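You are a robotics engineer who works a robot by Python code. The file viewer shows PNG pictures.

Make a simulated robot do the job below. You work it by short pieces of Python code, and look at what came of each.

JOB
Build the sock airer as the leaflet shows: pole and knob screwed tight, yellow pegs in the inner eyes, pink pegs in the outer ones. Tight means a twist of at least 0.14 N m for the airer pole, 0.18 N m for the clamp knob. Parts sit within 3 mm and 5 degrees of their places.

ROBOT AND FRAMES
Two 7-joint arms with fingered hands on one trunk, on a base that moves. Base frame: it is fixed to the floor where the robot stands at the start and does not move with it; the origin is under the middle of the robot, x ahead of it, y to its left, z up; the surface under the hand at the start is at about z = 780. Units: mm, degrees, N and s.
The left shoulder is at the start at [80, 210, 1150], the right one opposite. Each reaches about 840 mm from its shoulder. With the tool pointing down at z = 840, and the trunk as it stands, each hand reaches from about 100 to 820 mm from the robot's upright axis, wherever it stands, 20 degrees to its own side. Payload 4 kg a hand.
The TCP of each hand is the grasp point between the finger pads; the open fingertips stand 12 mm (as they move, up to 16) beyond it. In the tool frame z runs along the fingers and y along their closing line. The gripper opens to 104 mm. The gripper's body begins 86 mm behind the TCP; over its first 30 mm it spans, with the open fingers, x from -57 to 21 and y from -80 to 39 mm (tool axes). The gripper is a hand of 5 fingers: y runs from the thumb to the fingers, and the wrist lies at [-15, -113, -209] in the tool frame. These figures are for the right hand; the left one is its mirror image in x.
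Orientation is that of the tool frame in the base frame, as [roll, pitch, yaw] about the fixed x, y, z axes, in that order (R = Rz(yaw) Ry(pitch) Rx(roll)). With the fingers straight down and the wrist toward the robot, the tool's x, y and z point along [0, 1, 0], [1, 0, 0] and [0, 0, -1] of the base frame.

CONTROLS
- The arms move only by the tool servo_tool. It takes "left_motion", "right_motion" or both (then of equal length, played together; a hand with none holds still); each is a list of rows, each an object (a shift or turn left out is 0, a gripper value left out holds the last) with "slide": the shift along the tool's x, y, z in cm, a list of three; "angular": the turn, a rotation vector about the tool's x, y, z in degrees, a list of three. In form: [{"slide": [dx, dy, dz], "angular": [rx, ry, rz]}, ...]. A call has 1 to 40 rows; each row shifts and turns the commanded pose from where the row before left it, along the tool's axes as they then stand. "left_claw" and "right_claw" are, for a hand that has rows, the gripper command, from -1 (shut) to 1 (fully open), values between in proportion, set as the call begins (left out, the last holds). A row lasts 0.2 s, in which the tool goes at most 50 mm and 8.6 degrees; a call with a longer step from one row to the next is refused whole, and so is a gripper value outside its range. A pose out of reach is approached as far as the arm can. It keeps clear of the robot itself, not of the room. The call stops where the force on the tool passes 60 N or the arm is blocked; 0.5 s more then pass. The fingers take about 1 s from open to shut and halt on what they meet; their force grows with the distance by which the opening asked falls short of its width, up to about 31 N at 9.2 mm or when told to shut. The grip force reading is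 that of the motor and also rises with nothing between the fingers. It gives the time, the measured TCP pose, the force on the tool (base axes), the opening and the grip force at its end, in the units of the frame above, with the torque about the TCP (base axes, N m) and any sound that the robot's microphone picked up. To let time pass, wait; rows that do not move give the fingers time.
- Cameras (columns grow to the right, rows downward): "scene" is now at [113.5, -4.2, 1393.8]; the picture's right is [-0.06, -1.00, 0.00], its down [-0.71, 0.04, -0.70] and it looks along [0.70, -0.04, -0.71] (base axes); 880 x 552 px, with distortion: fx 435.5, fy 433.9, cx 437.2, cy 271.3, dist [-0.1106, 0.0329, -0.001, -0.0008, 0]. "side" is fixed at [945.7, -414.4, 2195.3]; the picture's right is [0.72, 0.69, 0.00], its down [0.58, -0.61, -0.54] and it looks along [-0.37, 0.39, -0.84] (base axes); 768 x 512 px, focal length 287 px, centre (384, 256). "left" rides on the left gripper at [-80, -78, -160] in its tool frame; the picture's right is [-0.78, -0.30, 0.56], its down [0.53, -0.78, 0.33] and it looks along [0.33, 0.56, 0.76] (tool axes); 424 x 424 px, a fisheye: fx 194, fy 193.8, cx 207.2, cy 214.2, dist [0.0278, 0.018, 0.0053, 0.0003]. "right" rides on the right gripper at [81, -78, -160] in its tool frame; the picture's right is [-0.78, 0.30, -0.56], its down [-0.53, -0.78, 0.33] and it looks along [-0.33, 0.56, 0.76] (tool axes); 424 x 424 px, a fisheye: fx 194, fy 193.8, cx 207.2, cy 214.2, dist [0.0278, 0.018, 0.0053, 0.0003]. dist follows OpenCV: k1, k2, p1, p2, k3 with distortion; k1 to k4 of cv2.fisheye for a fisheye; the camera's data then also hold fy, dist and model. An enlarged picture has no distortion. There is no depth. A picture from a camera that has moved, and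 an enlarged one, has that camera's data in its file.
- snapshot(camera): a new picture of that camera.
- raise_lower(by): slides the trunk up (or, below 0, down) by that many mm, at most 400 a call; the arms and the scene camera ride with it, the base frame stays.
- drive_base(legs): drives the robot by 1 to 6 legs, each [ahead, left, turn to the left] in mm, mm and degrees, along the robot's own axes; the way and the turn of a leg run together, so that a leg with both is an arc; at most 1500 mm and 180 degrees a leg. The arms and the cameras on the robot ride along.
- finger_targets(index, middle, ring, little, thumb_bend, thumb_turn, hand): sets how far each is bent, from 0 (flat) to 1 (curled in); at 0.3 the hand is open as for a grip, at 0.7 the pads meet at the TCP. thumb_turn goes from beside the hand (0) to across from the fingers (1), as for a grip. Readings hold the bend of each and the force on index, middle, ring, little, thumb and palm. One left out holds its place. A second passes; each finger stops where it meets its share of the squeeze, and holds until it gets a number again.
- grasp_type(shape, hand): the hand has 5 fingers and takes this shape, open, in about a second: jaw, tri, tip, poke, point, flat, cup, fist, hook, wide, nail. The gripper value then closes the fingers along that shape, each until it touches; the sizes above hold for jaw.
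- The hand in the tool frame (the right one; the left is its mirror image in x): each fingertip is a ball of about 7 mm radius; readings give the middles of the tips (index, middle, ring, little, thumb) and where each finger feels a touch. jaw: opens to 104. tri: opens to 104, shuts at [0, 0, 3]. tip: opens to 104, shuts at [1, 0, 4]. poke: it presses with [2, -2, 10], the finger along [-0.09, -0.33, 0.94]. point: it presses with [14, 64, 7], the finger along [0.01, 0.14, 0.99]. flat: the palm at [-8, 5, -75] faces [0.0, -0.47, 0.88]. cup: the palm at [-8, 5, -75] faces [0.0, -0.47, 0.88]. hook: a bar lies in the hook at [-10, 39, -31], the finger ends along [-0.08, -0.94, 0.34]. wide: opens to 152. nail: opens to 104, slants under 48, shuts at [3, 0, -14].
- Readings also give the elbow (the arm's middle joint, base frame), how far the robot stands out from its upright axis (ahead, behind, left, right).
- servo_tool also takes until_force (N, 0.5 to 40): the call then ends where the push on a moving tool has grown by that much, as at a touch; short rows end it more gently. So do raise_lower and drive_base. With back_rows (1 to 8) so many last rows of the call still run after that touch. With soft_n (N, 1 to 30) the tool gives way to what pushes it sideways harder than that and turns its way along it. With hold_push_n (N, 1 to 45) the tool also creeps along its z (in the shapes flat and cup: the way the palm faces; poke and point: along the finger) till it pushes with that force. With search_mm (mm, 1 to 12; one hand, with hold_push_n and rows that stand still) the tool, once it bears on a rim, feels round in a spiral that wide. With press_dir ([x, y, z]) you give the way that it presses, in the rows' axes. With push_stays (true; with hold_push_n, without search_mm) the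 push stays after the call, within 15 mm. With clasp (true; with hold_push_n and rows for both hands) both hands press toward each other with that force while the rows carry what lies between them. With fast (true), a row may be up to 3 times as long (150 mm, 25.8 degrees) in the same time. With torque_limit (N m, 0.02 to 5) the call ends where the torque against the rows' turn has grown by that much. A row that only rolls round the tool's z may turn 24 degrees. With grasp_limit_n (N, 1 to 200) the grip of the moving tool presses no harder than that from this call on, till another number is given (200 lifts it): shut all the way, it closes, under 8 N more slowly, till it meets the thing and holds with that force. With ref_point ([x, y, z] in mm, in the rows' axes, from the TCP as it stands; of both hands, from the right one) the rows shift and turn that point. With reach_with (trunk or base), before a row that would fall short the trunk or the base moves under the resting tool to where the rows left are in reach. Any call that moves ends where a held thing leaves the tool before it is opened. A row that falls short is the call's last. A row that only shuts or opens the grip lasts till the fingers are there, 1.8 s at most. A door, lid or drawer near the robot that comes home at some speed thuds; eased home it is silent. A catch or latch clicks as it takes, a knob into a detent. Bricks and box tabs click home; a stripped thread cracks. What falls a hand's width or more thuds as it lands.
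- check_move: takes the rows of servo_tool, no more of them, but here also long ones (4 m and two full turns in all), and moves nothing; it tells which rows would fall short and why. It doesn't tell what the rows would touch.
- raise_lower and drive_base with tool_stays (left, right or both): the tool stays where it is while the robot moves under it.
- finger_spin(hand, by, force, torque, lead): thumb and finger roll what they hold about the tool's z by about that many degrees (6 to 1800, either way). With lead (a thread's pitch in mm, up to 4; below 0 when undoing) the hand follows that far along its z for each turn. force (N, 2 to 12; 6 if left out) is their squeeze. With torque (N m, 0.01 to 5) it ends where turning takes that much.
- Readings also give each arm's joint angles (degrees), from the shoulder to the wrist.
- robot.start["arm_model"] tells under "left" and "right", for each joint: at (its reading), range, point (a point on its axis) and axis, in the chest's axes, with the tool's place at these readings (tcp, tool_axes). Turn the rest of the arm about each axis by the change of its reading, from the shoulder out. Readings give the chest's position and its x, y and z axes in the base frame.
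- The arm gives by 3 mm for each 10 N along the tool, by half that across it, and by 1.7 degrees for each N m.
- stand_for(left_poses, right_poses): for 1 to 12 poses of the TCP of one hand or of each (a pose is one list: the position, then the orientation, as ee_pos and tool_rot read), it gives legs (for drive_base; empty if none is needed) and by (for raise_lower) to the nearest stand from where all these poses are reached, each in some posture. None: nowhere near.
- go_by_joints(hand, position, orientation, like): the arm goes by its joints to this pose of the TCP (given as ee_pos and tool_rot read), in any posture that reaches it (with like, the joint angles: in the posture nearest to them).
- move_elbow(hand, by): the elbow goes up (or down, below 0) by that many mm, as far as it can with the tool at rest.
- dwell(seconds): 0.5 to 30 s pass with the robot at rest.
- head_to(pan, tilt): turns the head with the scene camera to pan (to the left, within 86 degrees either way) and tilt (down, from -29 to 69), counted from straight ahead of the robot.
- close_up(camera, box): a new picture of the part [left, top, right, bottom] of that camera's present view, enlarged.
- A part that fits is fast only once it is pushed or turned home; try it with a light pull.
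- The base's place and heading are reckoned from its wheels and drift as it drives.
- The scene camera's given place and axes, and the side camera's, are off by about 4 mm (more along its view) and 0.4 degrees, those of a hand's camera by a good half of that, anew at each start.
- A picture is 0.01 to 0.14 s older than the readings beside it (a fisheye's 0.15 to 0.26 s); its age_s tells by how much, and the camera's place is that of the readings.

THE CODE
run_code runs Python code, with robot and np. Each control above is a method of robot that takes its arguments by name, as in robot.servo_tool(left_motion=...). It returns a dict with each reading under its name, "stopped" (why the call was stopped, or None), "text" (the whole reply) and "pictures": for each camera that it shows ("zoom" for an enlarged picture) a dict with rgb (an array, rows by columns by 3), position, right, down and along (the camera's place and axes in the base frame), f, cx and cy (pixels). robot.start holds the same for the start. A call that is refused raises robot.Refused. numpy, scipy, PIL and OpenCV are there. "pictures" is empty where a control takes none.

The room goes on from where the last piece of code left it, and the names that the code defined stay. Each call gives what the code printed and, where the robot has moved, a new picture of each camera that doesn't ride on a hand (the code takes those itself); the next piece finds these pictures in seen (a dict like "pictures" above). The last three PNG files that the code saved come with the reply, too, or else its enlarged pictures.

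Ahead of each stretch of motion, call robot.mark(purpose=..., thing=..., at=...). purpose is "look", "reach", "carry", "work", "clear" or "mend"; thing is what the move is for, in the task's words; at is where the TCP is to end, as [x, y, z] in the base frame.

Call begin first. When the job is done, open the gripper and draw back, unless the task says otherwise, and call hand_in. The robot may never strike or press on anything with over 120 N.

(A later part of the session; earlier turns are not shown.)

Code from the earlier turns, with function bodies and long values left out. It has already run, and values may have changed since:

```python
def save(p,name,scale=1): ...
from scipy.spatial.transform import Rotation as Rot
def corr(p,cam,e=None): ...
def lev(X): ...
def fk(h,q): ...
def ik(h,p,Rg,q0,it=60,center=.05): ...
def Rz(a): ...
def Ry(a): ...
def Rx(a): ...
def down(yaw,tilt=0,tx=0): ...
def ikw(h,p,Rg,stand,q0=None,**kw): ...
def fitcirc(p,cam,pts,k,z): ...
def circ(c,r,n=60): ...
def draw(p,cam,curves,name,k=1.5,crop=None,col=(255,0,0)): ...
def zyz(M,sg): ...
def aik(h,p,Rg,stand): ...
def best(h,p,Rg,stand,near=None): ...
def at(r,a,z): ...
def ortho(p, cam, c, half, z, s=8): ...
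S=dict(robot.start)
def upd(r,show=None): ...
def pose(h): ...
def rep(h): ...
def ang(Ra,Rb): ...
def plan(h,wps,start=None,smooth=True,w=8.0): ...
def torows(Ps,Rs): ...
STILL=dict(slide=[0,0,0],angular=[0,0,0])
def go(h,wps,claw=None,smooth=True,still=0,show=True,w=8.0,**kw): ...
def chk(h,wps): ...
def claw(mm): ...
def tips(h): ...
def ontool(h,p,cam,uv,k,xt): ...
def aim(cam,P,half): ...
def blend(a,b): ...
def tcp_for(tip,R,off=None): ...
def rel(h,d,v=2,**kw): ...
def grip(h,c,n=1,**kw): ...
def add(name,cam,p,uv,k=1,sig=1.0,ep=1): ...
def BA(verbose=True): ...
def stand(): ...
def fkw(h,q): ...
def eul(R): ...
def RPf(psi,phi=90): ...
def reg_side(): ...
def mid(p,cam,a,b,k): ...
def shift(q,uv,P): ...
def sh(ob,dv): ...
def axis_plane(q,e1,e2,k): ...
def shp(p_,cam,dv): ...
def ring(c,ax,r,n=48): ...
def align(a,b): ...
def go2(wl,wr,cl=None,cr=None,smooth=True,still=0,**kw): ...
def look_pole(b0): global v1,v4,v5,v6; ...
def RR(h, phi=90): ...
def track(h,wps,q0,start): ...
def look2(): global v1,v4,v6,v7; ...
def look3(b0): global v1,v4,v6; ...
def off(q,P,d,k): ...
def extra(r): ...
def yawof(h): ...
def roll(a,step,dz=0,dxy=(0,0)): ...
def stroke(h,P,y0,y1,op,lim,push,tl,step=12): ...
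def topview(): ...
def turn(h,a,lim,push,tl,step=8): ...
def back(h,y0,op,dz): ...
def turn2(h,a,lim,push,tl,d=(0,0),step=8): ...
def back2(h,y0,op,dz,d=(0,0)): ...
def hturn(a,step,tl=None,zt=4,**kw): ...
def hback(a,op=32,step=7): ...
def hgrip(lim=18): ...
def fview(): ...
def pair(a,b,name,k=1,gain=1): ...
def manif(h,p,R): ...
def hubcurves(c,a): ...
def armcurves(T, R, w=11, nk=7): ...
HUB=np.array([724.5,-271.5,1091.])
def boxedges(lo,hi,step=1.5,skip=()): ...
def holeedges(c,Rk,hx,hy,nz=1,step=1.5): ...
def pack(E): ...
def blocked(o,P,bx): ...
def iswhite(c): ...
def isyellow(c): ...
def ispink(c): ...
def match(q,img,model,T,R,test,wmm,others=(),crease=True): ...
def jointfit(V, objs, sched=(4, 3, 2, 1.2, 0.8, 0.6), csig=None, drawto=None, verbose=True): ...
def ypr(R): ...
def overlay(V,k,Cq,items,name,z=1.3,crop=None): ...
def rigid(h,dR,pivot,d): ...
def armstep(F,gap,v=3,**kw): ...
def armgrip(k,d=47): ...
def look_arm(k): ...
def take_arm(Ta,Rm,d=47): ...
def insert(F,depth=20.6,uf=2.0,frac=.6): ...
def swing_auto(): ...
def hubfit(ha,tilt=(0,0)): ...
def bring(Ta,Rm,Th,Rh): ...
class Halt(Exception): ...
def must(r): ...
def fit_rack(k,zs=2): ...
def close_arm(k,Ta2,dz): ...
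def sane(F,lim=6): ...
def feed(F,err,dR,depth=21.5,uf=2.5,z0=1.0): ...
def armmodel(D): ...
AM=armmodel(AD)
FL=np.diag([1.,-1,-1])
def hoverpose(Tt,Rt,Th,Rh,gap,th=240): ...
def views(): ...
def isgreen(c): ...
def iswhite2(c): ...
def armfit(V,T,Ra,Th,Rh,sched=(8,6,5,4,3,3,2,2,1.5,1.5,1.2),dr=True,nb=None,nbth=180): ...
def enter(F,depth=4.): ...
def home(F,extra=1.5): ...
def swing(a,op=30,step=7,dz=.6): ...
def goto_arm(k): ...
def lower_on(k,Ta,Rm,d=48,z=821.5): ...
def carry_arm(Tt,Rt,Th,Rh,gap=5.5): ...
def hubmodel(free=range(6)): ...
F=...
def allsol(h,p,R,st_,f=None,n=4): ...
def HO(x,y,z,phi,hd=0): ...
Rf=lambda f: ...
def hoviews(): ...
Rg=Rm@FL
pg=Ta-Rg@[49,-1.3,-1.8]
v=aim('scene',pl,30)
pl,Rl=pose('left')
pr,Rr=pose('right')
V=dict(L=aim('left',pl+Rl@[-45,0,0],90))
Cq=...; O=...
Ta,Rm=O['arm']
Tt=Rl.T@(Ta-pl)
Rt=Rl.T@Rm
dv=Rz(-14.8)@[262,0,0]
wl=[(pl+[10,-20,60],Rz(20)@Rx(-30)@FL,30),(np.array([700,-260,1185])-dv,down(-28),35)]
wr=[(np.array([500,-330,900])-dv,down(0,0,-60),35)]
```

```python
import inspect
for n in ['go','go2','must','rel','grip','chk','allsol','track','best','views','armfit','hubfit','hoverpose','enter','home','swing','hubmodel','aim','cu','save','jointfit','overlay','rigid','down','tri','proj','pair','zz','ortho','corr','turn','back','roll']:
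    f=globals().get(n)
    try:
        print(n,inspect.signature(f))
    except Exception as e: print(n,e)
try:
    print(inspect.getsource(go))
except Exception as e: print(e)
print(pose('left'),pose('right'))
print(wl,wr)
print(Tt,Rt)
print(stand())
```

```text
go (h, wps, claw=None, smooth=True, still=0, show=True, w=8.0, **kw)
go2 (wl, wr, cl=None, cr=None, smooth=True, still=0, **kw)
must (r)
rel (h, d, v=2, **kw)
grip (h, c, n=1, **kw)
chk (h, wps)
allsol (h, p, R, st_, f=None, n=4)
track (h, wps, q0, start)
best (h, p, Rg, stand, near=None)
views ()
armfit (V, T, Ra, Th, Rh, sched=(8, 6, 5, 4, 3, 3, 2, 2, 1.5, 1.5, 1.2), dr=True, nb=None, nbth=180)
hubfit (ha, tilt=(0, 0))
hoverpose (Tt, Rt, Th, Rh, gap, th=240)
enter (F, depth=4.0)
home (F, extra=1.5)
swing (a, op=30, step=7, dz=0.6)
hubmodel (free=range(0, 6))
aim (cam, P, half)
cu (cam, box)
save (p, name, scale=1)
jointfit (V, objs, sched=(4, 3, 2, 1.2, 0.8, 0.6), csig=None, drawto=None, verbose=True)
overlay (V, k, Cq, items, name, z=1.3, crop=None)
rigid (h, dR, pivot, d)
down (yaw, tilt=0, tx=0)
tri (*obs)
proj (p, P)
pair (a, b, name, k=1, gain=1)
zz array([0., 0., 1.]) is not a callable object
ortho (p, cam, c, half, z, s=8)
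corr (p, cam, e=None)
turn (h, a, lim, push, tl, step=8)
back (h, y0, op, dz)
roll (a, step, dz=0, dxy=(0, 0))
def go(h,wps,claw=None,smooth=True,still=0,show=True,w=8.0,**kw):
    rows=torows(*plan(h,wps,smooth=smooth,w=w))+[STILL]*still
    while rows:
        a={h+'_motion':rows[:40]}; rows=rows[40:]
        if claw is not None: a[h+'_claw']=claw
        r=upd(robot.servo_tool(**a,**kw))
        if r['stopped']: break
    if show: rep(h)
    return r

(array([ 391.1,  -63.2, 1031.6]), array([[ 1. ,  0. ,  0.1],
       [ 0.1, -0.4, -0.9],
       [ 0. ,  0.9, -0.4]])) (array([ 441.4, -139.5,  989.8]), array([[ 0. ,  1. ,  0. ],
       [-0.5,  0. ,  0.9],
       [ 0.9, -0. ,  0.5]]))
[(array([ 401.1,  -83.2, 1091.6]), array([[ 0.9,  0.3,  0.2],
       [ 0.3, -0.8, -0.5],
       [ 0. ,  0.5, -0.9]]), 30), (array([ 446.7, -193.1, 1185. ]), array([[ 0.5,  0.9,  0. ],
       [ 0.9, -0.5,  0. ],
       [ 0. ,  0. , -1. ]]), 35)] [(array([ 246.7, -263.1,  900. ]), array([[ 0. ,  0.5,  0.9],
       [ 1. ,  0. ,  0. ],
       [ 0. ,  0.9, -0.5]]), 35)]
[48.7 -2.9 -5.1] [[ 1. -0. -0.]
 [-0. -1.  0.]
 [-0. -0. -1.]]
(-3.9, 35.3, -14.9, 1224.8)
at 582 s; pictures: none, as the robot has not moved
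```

```python
dv=Rz(-14.8)@np.array([262,0,0.])
print(dv)
q0=S['right_joint angles']; print(q0, S['right_elbow'] if 'right_elbow' in S else [k for k in S])
for P,R in [((500,-330,900),down(0,0,-60)),((540,-400,930),down(20,0,-60)),((560,-400,930),down(30,0,-70)),((560,-420,950),down(40,0,-80)),((540,-400,930),down(30,20,-60)),((540,-400,930),down(30,-20,-60)),((540,-400,930),down(30,-40,-70))]:
    w=[(np.array(P)-dv,R,35)]
    o=track('right',w,q0,pose('right'))
    cam=np.array(P)+R@[81,-78,-160]; look=R@[-.33,.56,.76]; d=HUB-cam
    print(P,ypr(R),'end q',o[-1][0].round(),'minmargin',round(min(a[2] for a in o)),'maxerr',round(max(np.max(np.abs(a[1])) for a in o),1),'elbow',(o[-1][3]+dv).round(),'cam',cam.round(),'off',round(np.degrees(np.arccos(d@look/np.linalg.norm(d)))),round(np.linalg.norm(d)))
    chk('right',w)
```

```text
[253.3 -66.9   0. ]
[53.7, 50.2, -115.1, 66.8, 22.7, 62.3, 137.7] [85.3, -412.6, 1035.8]
(500, -330, 900) [120.   0.  90.] end q [ 107.   68. -147.  111.   53.   66.  -28.] minmargin 0 maxerr 240.1 elbow [ 112. -491. 1127.] cam [ 322. -249.  912.] off 24 441
18 every row is in reach
right fingertips at the last pose, as now bent (base frame): [[259.0, -263.0, 915.0], [202.0, -272.0, 922.0], [194.0, -288.0, 923.0], [188.0, -299.0, 924.0], [239.0, -263.0, 882.0]]
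(540, -400, 930) [120.   0. 110.] end q [ 106.   73. -143.   95.   31.   59.   18.] minmargin 0 maxerr 0.5 elbow [ 112. -500. 1151.] cam [ 345. -385.  942.] off 21 423
17 every row is in reach
right fingertips at the last pose, as now bent (base frame): [[298.0, -328.0, 945.0], [248.0, -356.0, 951.0], [246.0, -374.0, 953.0], [244.0, -387.0, 954.0], [279.0, -335.0, 912.0]]
(560, -400, 930) [110.   0. 120.] end q [ 103.   60. -131.   79.   13.   72.   35.] minmargin 3 maxerr 0.0 elbow [ 134. -484. 1084.] cam [ 366. -418.  911.] off 15 427
17 every row is in reach
right fingertips at the last pose, as now bent (base frame): [[315.0, -328.0, 947.0], [270.0, -364.0, 944.0], [271.0, -382.0, 944.0], [271.0, -395.0, 944.0], [302.0, -335.0, 911.0]]
(560, -420, 950) [100.   0. 130.] end q [  99.   46. -108.   63.   -5.   90.   55.] minmargin 8 maxerr 0.0 elbow [ 166. -449. 1019.] cam [ 377. -468.  901.] off 10 442
17 every row is in reach
right fingertips at the last pose, as now bent (base frame): [[312.0, -348.0, 969.0], [275.0, -390.0, 955.0], [279.0, -408.0, 954.0], [281.0, -420.0, 953.0], [306.0, -353.0, 931.0]]
(540, -400, 930) [120. -20. 120.] end q [ 105.   69. -135.   87.   16.   62.   54.] minmargin 1 maxerr 0.0 elbow [ 118. -496. 1128.] cam [ 350. -427.  969.] off 22 423
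14 every row is in reach
right fingertips at the last pose, as now bent (base frame): [[300.0, -330.0, 944.0], [256.0, -368.0, 947.0], [257.0, -386.0, 943.0], [257.0, -398.0, 940.0], [277.0, -331.0, 913.0]]
(540, -400, 930) [120.  20. 120.] end q [ 105.   71. -136.   89.   13.   64.   15.] minmargin 1 maxerr 0.0 elbow [ 115. -498. 1138.] cam [ 346. -419.  914.] off 13 443
19 every row is in reach
right fingertips at the last pose, as now bent (base frame): [[295.0, -322.0, 945.0], [249.0, -356.0, 953.0], [249.0, -373.0, 960.0], [249.0, -384.0, 965.0], [283.0, -342.0, 913.0]]
(540, -400, 930) [110.  40. 120.] end q [ 104.   64. -131.   80.    4.   77.    1.] minmargin 2 maxerr 0.0 elbow [ 126. -489. 1102.] cam [ 362. -445.  864.] off 5 462
21 every row is in reach
right fingertips at the last pose, as now bent (base frame): [[290.0, -318.0, 944.0], [245.0, -355.0, 947.0], [244.0, -370.0, 957.0], [243.0, -380.0, 964.0], [289.0, -346.0, 916.0]]
at 582 s; pictures: scene, side
```

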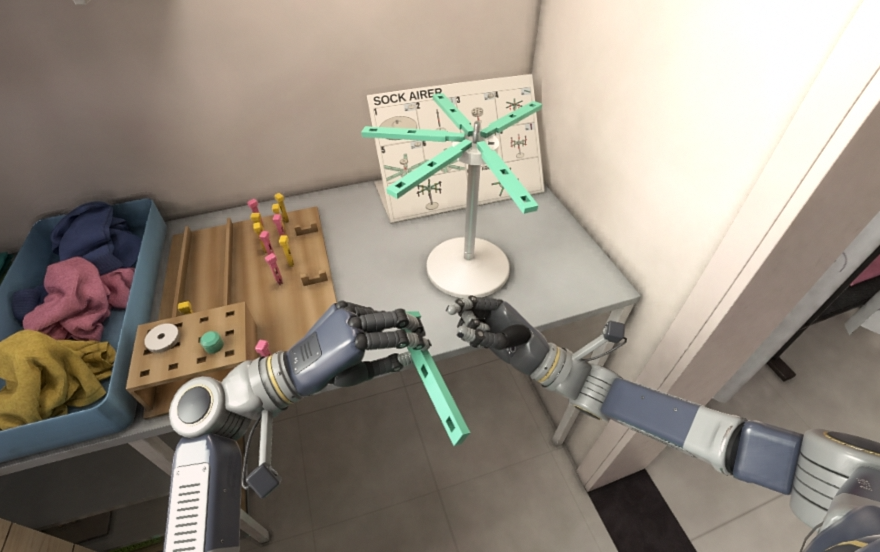

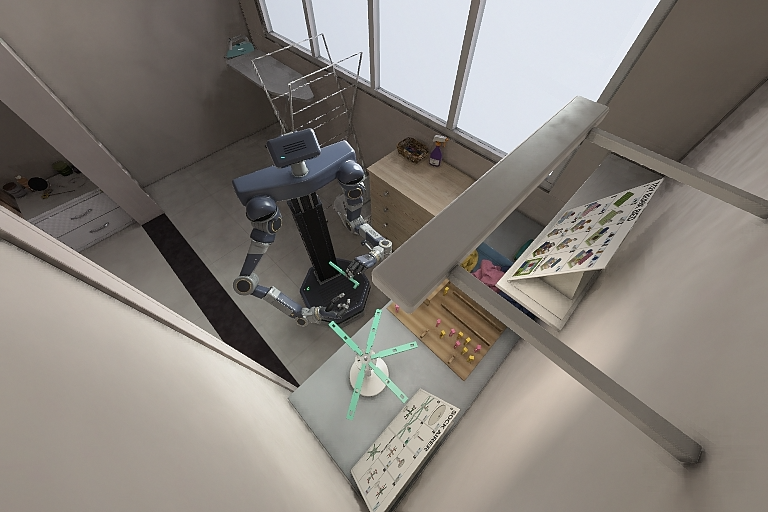

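```python
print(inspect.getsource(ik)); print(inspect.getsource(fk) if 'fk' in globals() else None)
st0=stand()
for P,R in [((500,-330,900),down(0,0,-60)),((520,-380,920),down(15,0,-60)),((540,-400,930),down(20,0,-60))]:
    print(P); 
    for s in allsol('right',np.array(P)-dv,R,st0,n=8): print('  ',s)
print([ (j['range']) for j in robot.start['arm_model']['right']['joints']] if 'joints' in robot.start['arm_model']['right'] else robot.start['arm_model']['right'])
```

```text
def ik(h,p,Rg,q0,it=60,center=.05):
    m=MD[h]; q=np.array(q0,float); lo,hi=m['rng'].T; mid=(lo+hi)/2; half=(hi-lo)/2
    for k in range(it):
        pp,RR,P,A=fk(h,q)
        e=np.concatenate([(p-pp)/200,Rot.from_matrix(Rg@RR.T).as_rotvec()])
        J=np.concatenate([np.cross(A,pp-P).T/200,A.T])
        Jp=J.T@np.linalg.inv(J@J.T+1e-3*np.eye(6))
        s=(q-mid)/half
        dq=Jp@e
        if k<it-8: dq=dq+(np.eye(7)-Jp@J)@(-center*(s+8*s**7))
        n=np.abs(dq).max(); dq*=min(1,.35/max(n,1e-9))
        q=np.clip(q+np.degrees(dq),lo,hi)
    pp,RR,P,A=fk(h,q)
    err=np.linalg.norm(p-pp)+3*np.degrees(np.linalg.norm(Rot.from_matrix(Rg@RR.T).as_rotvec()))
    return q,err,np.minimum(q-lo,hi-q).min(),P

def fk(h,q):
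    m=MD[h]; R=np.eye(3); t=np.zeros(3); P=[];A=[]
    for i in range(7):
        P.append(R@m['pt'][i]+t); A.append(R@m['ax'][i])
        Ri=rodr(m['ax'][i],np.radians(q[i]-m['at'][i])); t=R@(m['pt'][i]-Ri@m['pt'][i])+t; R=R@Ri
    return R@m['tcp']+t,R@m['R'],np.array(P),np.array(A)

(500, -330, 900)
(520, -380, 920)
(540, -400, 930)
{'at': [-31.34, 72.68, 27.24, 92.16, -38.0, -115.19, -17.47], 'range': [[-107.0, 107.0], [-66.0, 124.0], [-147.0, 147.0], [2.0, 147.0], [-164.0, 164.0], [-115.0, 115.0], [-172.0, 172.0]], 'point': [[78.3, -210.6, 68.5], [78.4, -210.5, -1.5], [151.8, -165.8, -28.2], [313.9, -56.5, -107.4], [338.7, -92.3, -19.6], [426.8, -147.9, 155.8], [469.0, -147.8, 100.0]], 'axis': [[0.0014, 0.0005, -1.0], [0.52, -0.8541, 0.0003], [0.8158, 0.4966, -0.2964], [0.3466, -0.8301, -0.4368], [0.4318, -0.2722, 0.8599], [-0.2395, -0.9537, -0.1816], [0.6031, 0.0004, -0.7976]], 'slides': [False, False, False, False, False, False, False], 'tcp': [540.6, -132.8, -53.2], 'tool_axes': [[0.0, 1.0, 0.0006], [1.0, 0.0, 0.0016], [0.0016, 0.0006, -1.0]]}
at 582 s; pictures: none, as the robot has not moved
```

```python
def lst(h,P,R,st,n=7):
    r=aik(h,np.array(P,float),R,st)
    if r is None: print('  none'); return
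    Q,mg,E,Ec,W=r; ok=(mg>3)&(np.abs(Q[:,4])<120)&(Q[:,1]>-10); idx=np.where(ok)[0]
    for i in idx[::max(1,len(idx)//n)]: print('  ',Q[i].round(),round(mg[i]),E[i].round())
stw=(st0[0]+dv[0],st0[1]+dv[1],st0[2],st0[3])
for P,R in [((500,-330,900),down(0,0,-60)),((540,-400,930),down(20,0,-60)),((540,-380,900),down(0,0,-30)),((520,-380,880),down(0,0,0))]:
    print(P,R[:,2].round(2)); lst('right',P,R,stw)
```

```text
(500, -330, 900) [ 0.9  0.  -0.5]
(540, -400, 930) [ 0.8  0.3 -0.5]
   [ -74.    9.  143.   94.   91. -104.  -91.] 4 [ 292. -196.  929.]
   [ -52.   13.  126.   94.   86. -110.  -91.] 5 [ 325. -195.  934.]
   [-61.  11. 133.  94. -91. 107.  89.] 8 [ 309. -195.  931.]
   [ 21.  -9.  37.  94. 102. -93. -92.] 22 [ 229. -210.  929.]
   [ 64.  -7.  -0.  94.  97. -98. -91.] 17 [ 260. -201.  928.]
   [ 21.  -9.  37.  94. -78.  93.  88.] 22 [ 229. -210.  929.]
   [ 64.  -7.  -0.  94. -83.  98.  89.] 17 [ 260. -201.  928.]
(540, -380, 900) [ 0.5  0.  -0.9]
   [-70.  34. 143. 123.  47. -95. -88.] 4 [365. -98. 985.]
   [-65.  36. 141. 123.  45. -98. -90.] 6 [ 383. -100.  991.]
   [ -61.   39.  139.  123.   43. -100.  -93.] 8 [ 401. -102.  999.]
   [ -57.   41.  138.  123.   40. -103.  -96.] 9 [ 417. -106. 1007.]
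   [ -53.   43.  137.  123.   38. -105.  -98.] 10 [ 434. -110. 1016.]
   [ -49.   46.  136.  123.   35. -107. -101.] 8 [ 449. -116. 1025.]
   [ -46.   48.  136.  123.   32. -109. -104.] 6 [ 464. -123. 1035.]
   [ -43.   51.  136.  123.   29. -111. -108.] 4 [ 479. -130. 1045.]
(520, -380, 880) [ 0.  0. -1.]
   [  71.  106. -144.  126.   -3.  -26.  105.] 3 [ 280. -539. 1321.]
   [  89.   88. -128.  126.   30.  -32.   54.] 18 [ 184. -542. 1228.]
   [ 103.   68. -119.  126.   42.  -47.   22.] 4 [ 124. -495. 1118.]
   [ -63.   31.  113.  126.    6. -100.  -70.] 15 [ 367. -121.  972.]
   [-48.  54. 115. 126. -11. -99. -95.] 16 [ 469. -103. 1056.]
   [ -35.   76.  122.  126.  -26.  -91. -119.] 21 [ 541. -136. 1163.]
   [ -20.   96.  134.  126.  -37.  -78. -140.] 13 [ 566. -214. 1269.]
   [ 55.  -8. -22. 126.  24. -92. -42.] 21 [ 243. -200.  929.]
at 582 s; pictures: none, as the robot has not moved
```

```python
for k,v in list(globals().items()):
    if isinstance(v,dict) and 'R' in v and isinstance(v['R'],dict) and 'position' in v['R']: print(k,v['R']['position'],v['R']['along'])
if 'F' in globals() and isinstance(F,dict) and 'Cq' in F: print({k:c['position'] for k,c in F['Cq'].items()})
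res=[]
for x in (480,520,560):
  for y in (-380,-320,-260,-200,-140):
    for z in (850,890):
      for yaw in (0,20,40,60):
        for tx in (0,-15,-30):
            R=down(yaw,0,tx); P=np.array([x,y,z],float); r=aik('right',P,R,stw)
            if r is None: continue
            Q,mg,E,Ec,W=r; ok=(Q[:,5]<-10)&(Q[:,2]<20)&(Q[:,1]>20)&(E[:,1]>-510)&(np.abs(Q[:,4])<100)
            if not ok.any(): continue
            m=np.where(ok,mg,-9); i=m.argmax(); cam=P+R@[81,-78,-160]; look=R@[-.33,.56,.76]; d=HUB-cam; off=np.degrees(np.arccos(d@look/np.linalg.norm(d)))
            if off<58 and m[i]>12: res.append((round(m[i]),x,y,z,yaw,tx,round(off),round(np.linalg.norm(d)),cam.round(),Q[i].round(),E[i].round(),W.round()))
res.sort(key=lambda a:-a[0])
for a in res[:25]: print(a)
```

```text
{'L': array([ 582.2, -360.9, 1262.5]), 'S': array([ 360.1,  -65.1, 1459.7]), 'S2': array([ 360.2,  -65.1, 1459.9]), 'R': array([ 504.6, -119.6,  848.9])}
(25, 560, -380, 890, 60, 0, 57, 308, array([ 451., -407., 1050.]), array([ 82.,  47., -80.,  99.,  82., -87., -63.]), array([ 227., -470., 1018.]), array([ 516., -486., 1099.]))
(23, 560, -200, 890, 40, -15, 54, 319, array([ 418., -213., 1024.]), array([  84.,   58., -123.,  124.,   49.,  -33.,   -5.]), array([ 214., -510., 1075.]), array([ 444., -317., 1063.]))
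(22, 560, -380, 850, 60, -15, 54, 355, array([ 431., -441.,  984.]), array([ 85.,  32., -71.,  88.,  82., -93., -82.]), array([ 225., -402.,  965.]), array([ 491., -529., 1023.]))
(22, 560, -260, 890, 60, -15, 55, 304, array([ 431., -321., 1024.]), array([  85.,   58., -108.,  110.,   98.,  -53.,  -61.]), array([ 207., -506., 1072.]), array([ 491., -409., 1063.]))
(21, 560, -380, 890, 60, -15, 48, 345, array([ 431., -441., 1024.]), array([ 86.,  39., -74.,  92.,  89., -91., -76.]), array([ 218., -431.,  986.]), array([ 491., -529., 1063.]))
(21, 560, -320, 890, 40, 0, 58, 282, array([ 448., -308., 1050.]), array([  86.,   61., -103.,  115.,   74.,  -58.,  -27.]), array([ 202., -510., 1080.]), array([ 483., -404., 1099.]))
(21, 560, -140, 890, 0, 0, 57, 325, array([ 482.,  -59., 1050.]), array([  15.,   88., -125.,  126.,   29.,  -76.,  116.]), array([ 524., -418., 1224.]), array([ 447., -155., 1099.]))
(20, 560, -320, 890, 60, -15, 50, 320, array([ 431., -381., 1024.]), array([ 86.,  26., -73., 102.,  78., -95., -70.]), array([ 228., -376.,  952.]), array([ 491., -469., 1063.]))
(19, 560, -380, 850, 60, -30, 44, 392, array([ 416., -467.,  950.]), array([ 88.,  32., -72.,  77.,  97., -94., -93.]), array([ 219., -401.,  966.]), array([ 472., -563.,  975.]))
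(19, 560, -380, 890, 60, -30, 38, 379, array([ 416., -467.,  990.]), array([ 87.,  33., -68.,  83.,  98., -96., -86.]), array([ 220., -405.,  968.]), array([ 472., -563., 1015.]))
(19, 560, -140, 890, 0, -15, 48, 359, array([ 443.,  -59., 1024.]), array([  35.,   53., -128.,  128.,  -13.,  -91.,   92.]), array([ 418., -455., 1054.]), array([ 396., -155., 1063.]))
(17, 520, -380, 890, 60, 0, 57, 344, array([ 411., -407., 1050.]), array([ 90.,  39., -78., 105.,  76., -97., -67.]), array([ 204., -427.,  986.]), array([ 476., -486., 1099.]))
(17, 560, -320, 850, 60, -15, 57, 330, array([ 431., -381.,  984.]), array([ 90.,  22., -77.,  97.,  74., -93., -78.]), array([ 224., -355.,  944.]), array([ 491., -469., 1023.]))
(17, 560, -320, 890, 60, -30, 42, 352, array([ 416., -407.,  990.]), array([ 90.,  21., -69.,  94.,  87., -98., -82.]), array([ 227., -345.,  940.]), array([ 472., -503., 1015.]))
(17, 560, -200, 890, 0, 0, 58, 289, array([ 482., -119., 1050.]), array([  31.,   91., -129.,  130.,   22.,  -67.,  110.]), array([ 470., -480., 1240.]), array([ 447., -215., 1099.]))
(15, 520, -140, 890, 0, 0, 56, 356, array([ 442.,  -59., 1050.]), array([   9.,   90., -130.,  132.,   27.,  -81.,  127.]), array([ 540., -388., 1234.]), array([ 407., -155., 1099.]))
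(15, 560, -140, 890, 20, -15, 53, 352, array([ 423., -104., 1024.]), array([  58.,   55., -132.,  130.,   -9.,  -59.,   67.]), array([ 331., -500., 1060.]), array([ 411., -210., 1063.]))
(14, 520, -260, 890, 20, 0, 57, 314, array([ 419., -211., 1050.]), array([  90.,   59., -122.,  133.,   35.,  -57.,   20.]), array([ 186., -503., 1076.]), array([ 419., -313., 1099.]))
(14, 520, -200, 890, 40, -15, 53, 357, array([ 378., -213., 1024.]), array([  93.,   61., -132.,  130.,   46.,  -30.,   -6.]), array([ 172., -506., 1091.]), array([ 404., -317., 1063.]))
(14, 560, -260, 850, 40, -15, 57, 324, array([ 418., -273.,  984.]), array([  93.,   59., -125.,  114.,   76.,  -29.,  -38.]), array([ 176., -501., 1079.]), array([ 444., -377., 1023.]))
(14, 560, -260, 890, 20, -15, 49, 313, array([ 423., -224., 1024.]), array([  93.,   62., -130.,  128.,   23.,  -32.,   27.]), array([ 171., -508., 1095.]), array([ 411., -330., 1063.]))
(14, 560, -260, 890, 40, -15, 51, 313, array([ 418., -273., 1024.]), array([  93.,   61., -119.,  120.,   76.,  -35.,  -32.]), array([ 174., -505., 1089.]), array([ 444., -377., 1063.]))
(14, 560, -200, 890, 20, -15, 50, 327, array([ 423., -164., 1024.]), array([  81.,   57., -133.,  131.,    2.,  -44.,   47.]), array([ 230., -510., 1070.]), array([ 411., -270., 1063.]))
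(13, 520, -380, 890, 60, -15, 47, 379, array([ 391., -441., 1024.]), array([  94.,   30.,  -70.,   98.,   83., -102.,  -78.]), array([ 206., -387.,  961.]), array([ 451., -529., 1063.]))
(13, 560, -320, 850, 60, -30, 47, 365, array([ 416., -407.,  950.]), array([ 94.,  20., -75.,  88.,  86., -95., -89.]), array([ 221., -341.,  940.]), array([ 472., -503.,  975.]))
at 582 s; pictures: none, as the robot has not moved
```

```python
Pp=np.array([555,-140,895.])-dv; Rp=down(0,0,-15)
lst('right',Pp,Rp,st0,n=12)
qg=np.array([35,53,-128,128,-13,-91,92.]); q0=np.array(S['right_joint angles'])
B=Rz(st0[2]); o=np.array([st0[0],st0[1],st0[3]])
for f in np.linspace(0,1,9):
    p,R,Pj,A=fk('right',q0+(qg-q0)*f); print((B@p+o).round(),(B@R)[:,2].round(2),'cam',(B@(p+R@[81,-78,-160])+o).round(),'wrist',(B@Pj[5]+o).round())
chk('left',wl)
print({k:S[k] for k in S if 'stand' in k or 'out' in k})
```

```text
[  -5.   92. -143.  129.   16.  -90.  146.] 4 [ 310. -252. 1252.]
   [   1.   88. -140.  129.   13.  -92.  139.] 7 [ 303. -282. 1228.]
   [   6.   83. -137.  129.    9.  -94.  132.] 10 [ 292. -309. 1202.]
   [  11.   78. -134.  129.    5.  -94.  125.] 13 [ 277. -332. 1175.]
   [  17.   73. -132.  129.    1.  -95.  117.] 15 [ 258. -352. 1147.]
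   [  22.   67. -130.  129.   -3.  -95.  110.] 17 [ 235. -368. 1120.]
   [  27.   62. -129.  129.   -7.  -94.  103.] 18 [ 209. -379. 1093.]
   [  32.   56. -129.  129.  -11.  -93.   96.] 18 [ 181. -386. 1067.]
   [  38.   50. -128.  129.  -15.  -91.   89.] 18 [ 151. -387. 1042.]
   [  44.   45. -129.  129.  -18.  -89.   82.] 18 [ 119. -384. 1019.]
   [  51.   39. -131.  129.  -21.  -87.   75.] 16 [  87. -376.  999.]
   [  59.   34. -134.  129.  -24.  -84.   68.] 13 [  54. -364.  982.]
   [  69.   29. -139.  129.  -27.  -81.   62.] 8 [  22. -347.  968.]
[ 441. -141.  989.] [0.  0.9 0.5] cam [ 363. -321.  989.] wrist [ 327. -321.  882.]
[443. -73. 948.] [0.  1.  0.2] cam [ 369. -247.  999.] wrist [ 323. -273.  899.]
[429. -21. 907.] [ 0.   1.  -0.1] cam [ 361. -176. 1006.] wrist [ 312. -229.  918.]
[408.  10. 872.] [-0.   0.9 -0.3] cam [ 341. -112. 1009.] wrist [ 294. -189.  939.]
[384.  22. 846.] [-0.   0.8 -0.6] cam [ 313.  -61. 1009.] wrist [ 271. -154.  961.]
[362.  16. 835.] [ 0.   0.6 -0.8] cam [ 281.  -23. 1009.] wrist [ 242. -126.  985.]
[343.  -4. 840.] [ 0.1  0.4 -0.9] cam [ 248.    1. 1010.] wrist [ 211. -106. 1010.]
[326. -35. 859.] [ 0.2  0.2 -1. ] cam [ 218.   11. 1015.] wrist [ 177.  -93. 1036.]
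[308. -74. 891.] [ 0.3 -0.  -1. ] cam [ 191.    8. 1025.] wrist [ 144.  -88. 1063.]
14 every row is in reach
left fingertips at the last pose, as now bent (base frame): [[454.0, -207.0, 1183.0], [461.0, -192.0, 1183.0], [454.0, -170.0, 1252.0], [459.0, -159.0, 1257.0], [429.0, -186.0, 1184.0]]
{'stands out': [538.0, 270.0, 289.0, 481.0], "left joints allow a turn about the tool's z of": [150.0, -60.0], "right joints allow a turn about the tool's z of": [40.0, -60.0]}
at 582 s; pictures: scene, side
```

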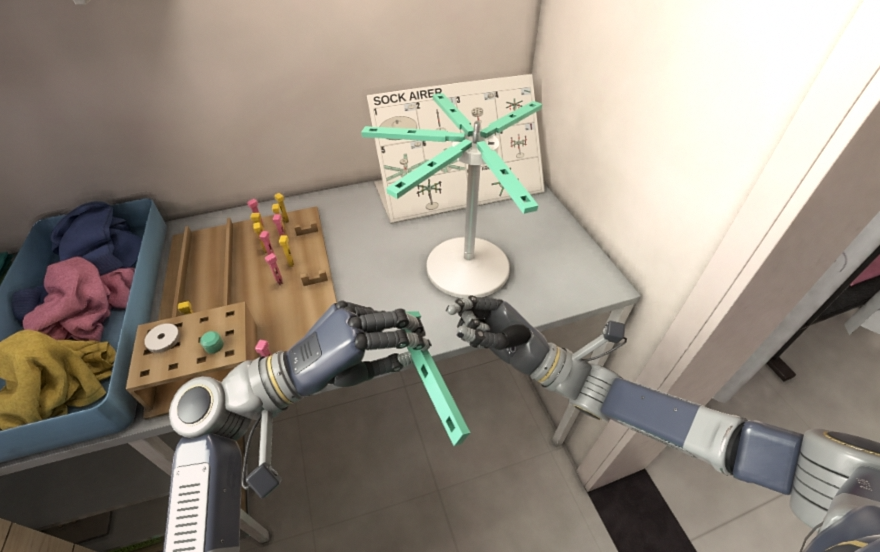

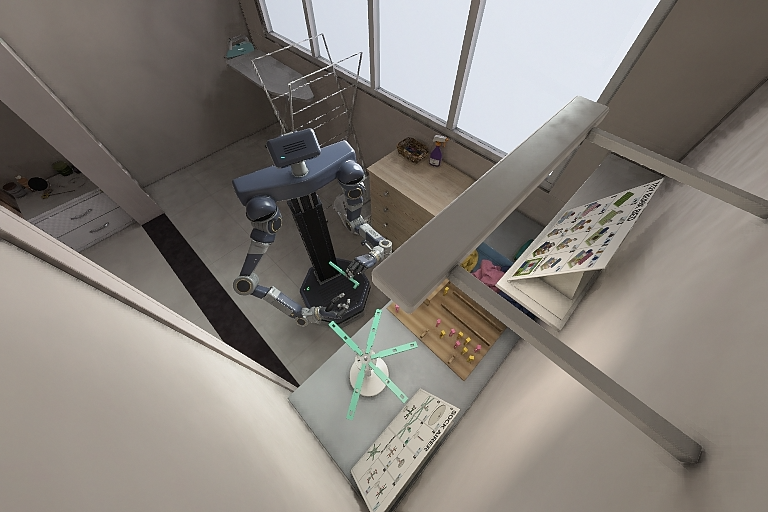

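```python
robot.mark(purpose='carry',thing='sixth airer arm',at=[700,-260,1185])
must(go('left',wl,w=7))
robot.mark(purpose='clear',thing='right hand away from the sixth arm',at=Pp.tolist())
r=must(upd(robot.go_by_joints(hand='right',position=Pp.tolist(),orientation=Rot.from_matrix(Rp).as_euler('xyz',degrees=True).tolist(),like=[35,53,-128,128,-13,-91,92]),'both'))
print(r['text'][:300])
save(aim('scene',pose('left')[0],120),'a.png')
```

```text
left p [445.5, -194.4, 1186.7] r [180.0, 0.1, 62.0] F [0.0, 0.5, -0.6] T [0.02, 0.0, 0.03] open 15.1 g 17.9 q [-10.3, 89.9, -51.9, 76.5, 42.9, -108.2, 52.4] cz 1226.4
left p [447.2, -194.0, 1185.7] r [179.9, 0.1, 62.0] F [0.4, -0.1, -0.8] T [0.02, -0.01, -0.02] open 15.0 g 18.5 q [-10.2, 89.8, -51.9, 76.5, 42.8, -108.0, 52.3] cz 1224.3
right p [302.0, -72.8, 894.6] r [164.9, -0.2, 90.1] F [0.0, -0.9, -0.7] T [-0.02, 0.04, 0.01] open 24.0 g 0.1 q [37.0, 51.7, -129.3, 129.2, -14.7, -91.2, 90.7] cz 1224.3
t: 589.9
left_ee_pos: [447.2, -194.0, 1185.7]
left_tool_rot: [179.9, 0.1, 62.0]
left_contact_force: [0.4, -0.1, -0.8]
left_wrist_torque: [0.02, -0.01, -0.02]
left_opening: 15.0
left_grasp_force: 18.5
left_shape: tri
left_bend: [0.66, 0.65, 1.0, 1.0, 0.62, 1.0]
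left_finger forces: [8.2, 9.5, 0.0, 0.1
at 590 s; pictures: scene, side, a.png
```

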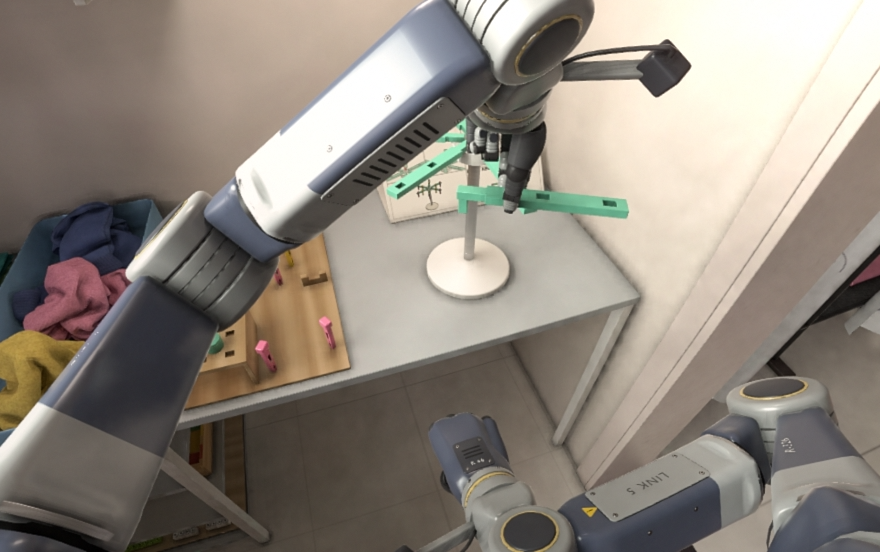

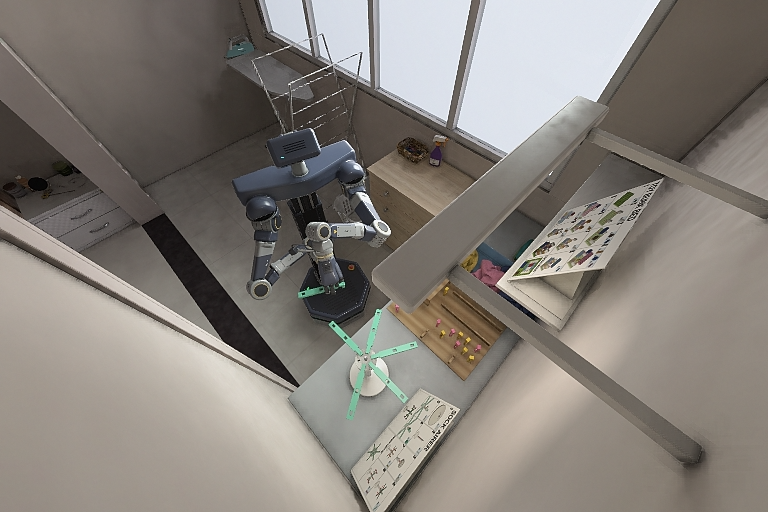

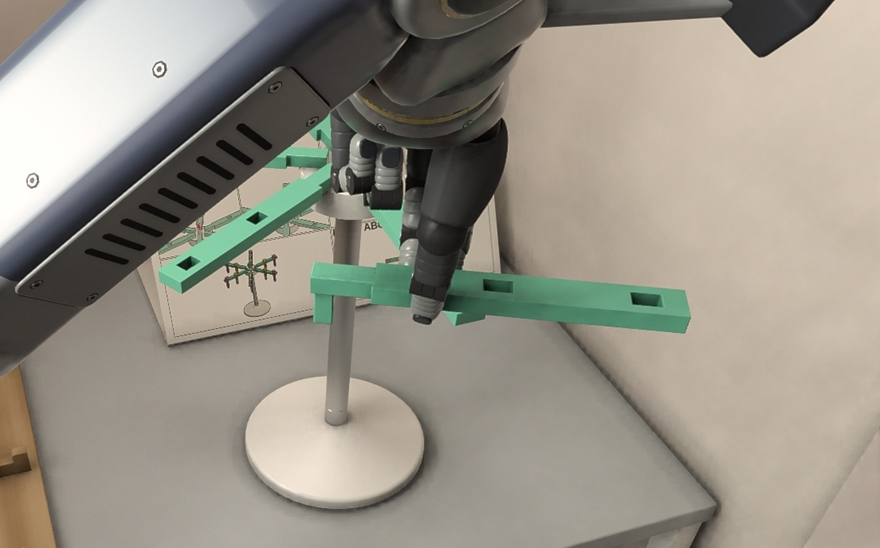

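```python
robot.mark(purpose='carry',thing='sixth airer arm',at=[700,-260,1185])
r=must(upd(robot.drive_base(legs=[[266,0,0]]),'both')); print(stand())
pS=robot.snapshot(camera='scene')['pictures']['scene']
z=aim('scene',HUB+[0,0,0],60); 
cur=[ring(np.array([724.5,-271.5,1091]),np.array([0,0,1.]),40),ring(np.array([724.5,-271.5,1126]),np.array([0,0,1.]),5)]
draw(z,'scene',cur,'a.png',1.2)
zr=aim('right',HUB,50); draw(zr,'right',cur,'b.png',1.6)
zl=aim('left',HUB,110); draw(zl,'left',cur,'c.png',1.6)
```

```text
left p [704.4, -267.5, 1186.5] r [179.9, 0.1, 61.3] F [-0.2, 0.1, -0.6] T [-0.01, -0.02, 0.03] open 15.0 g 17.9 q [-10.3, 89.8, -51.9, 76.6, 42.9, -108.0, 52.3] cz 1225.2
right p [562.1, -145.0, 895.5] r [164.8, -0.2, 89.6] F [-1.1, -0.3, -0.3] T [0.02, 0.03, 0.0] open 24.0 g 0.0 q [37.0, 51.6, -129.3, 129.2, -14.8, -91.2, 90.8] cz 1225.2
(256.7, -35.6, -15.1, 1225.2)
at 592 s; pictures: scene, side, a.png, b.png, c.png
```

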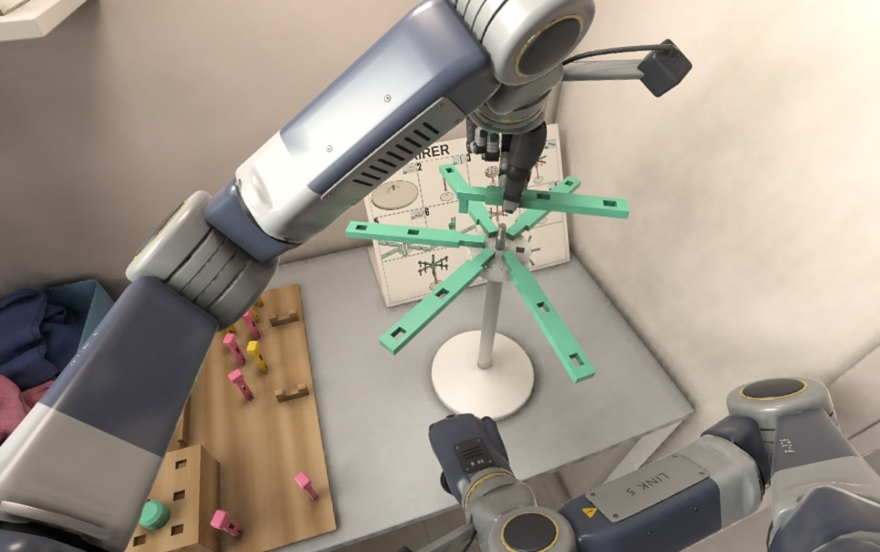

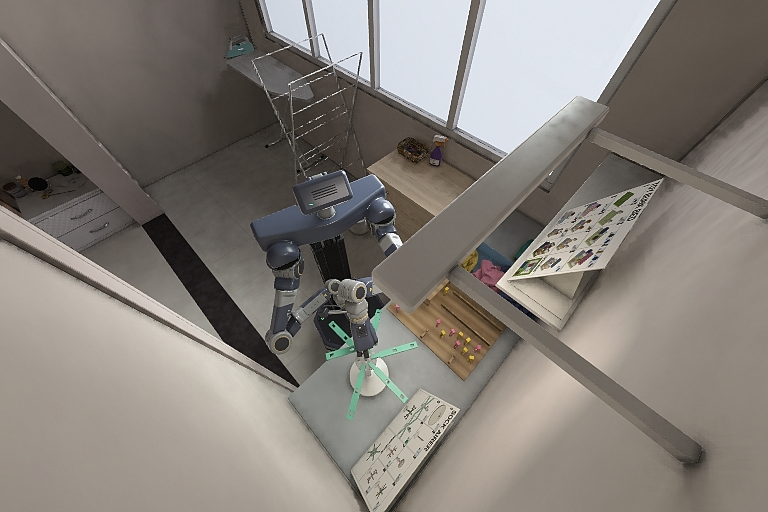

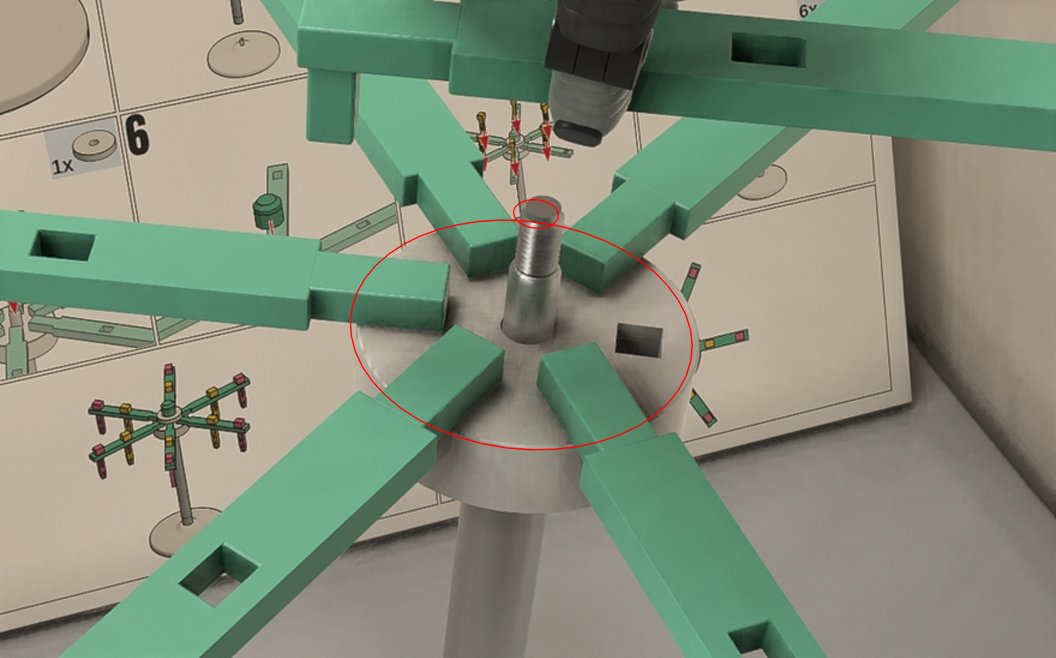

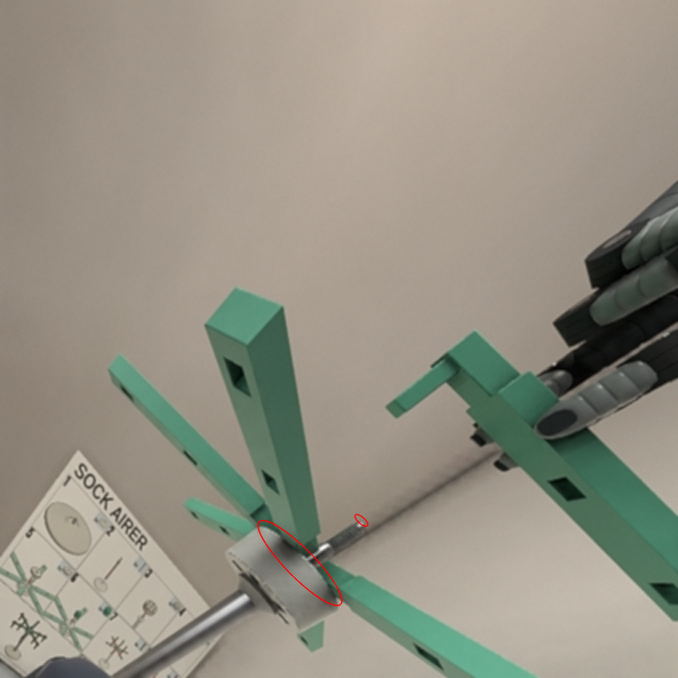

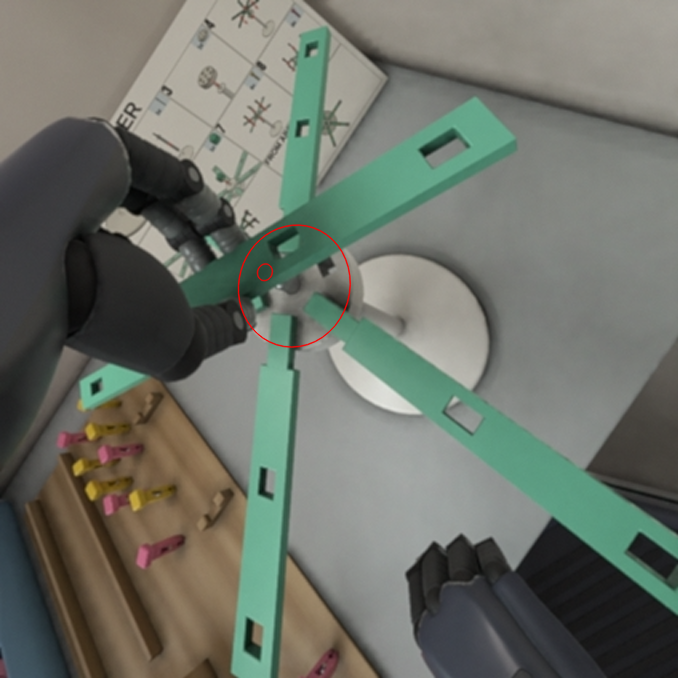

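```python
HM=hubmodel([4])
HUB=np.array([724.5,-273,1091.])
Th,Rh=hubfit(0,(0,0))
pl,Rl=pose('left')
V=dict(L=aim('left',pl+Rl@[-30,-25,15],110),S=aim('scene',pl+Rl@[-30,0,0],72),R=aim('right',pl+Rl@[0,0,30],50))
O,Cq,cov=jointfit(V,dict(arm=dict(model=AM,T=pl+Rl@Tt,R=Rl@Rt,test=isgreen,sig=[4,4,4,4,4,4])),sched=(8,6,5,4,3,3,2,2,1.5,1.5,1.2),csig=dict(R=4))
Ta,Ra=O['arm']; print(Rl.T@(Ta-pl),ypr(FL@Rl.T@Ra),ypr(Ra))
overlay(V,'L',Cq,[(AM,Ta,Ra)],'a.png',1.6); overlay(V,'S',Cq,[(AM,Ta,Ra)],'b.png',1.2)
```

```text
fit [('hub', 'S2', 69, 0.1)]
cam {'S2': array([ 0.1,  0. , -0.1])}
hub [ 724.1 -273.2 1091. ] [-0.5  0.1  1.1]
fit [('arm', 'L', 92, 0.07), ('arm', 'S', 210, 0.09), ('arm', 'R', 15, 0.07)]
cam {'L': array([-1. , -0.9,  0.9]), 'S': array([ 0.2,  0.1, -0.2]), 'R': array([-0.5,  1.6,  1.4])}
[51.4 -2.9 -3.8] [ 0.4  0.6 -0. ] [ 0.3  0.7 61.3]
at 592 s; pictures: c.png, a.png, b.png
```

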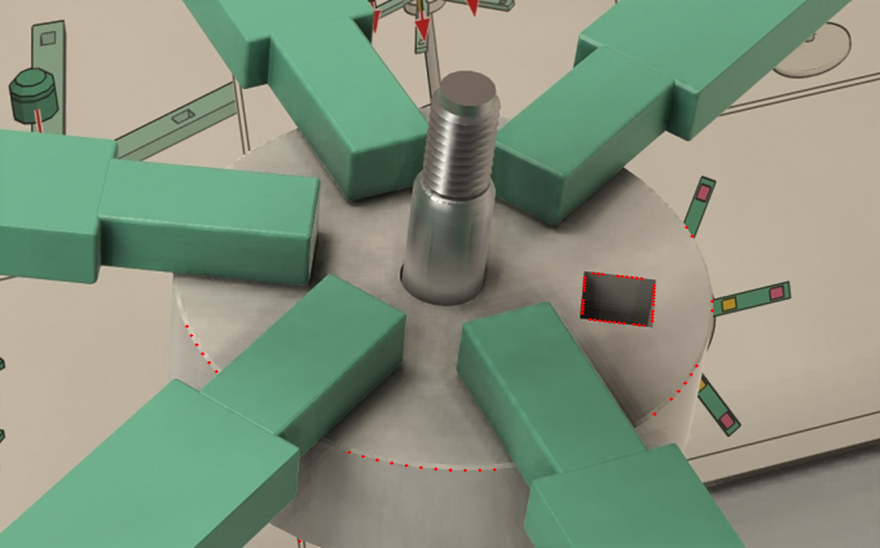

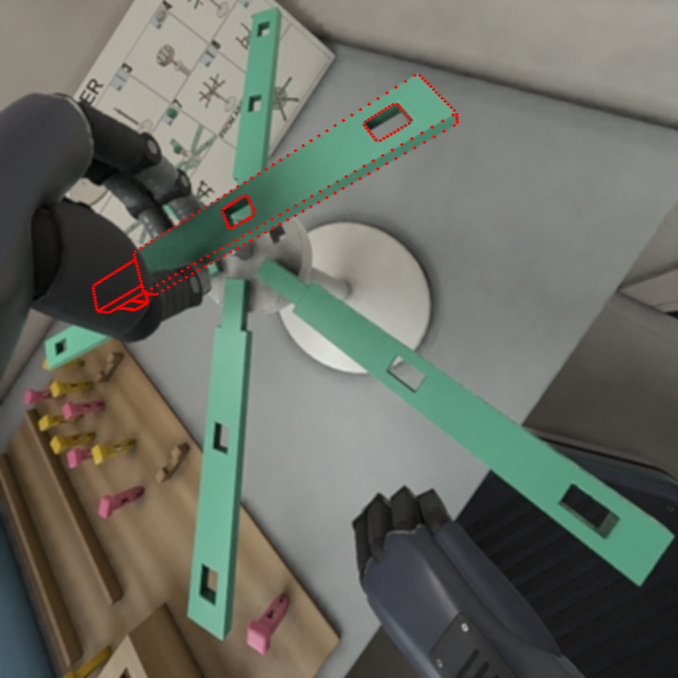

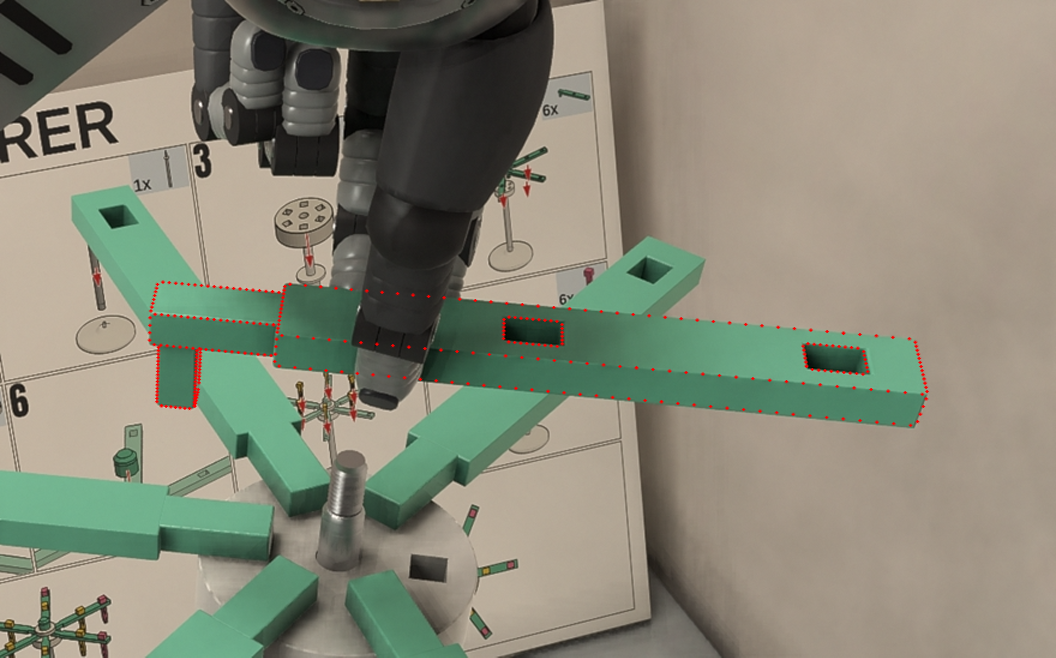

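```python
Tt=Rl.T@(Ta-pl); Rt=Rl.T@Ra; HUB=np.array([724.1,-273.2,1091.])
def views():
    pl,Rl=pose('left')
    return dict(L=aim('left',pl+Rl@[-20,-25,15],100),S=aim('scene',pl+Rl@[-30,-35,10],72),S2=aim('scene',HUB+[0,-15,15],30),R=aim('right',HUB+[-45,-45,10],48))
ph,Rn=hoverpose(Tt,Rt,Th,Rh,5.5); print(ph,ypr(Rn))
robot.mark(purpose='carry',thing='sixth airer arm',at=(ph-[0,0,26]).tolist())
must(go('left',[(ph+[4,10,42],Rn,22),(ph+[0,0,18],Rn,14),(ph,Rn,7)],still=1))
pl,Rl=pose('left')
F=armfit(views(),pl+Rl@Tt,Rl@Rt,Th,Rh)
```

```text
[ 689.4 -342.  1122.2] [179.4  -0.1  61.1]
left p [690.4, -342.6, 1121.9] r [179.5, -0.1, 61.4] F [0.0, 0.8, 0.6] T [0.01, 0.01, -0.01] open 14.5 g 18.0 q [-20.1, 85.9, -58.7, 66.2, 37.4, -98.4, 56.7] cz 1223.6
fit [('arm', 'L', 105, 0.08), ('arm', 'S', 218, 0.12), ('arm', 'S2', 86, 0.1), ('arm', 'R', 2, 0.05), ('hub', 'S', 33, 0.07), ('hub', 'S2', 33, 0.03), ('hub', 'R', 7, 0.02), ('nb', 'L', 66, 0.08), ('nb', 'S', 163, 0.09), ('nb', 'S2', 44, 0.13), ('nb', 'R', 1, 0.02)]
cam {'L': array([-0.1, -1.4, -1.1]), 'S': array([ 0.4, -0.2, -0.6]), 'S2': array([0.1, 0. , 0. ]), 'R': array([-0.7, -0.3,  3.1])}
hub [ 724.7 -273.3 1090.8] [-0.6  0.6  0.1] | tenon-hole (inward,side,up) [ 0.1 -1.   6.3] | arm rel [-0.2 -1.6  1.6] | nb [-27.1   0.8  11. ] [ 0.1 -1.8 -0.8]
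at 595 s; pictures: scene, side, a.png, b.png, c.png
```

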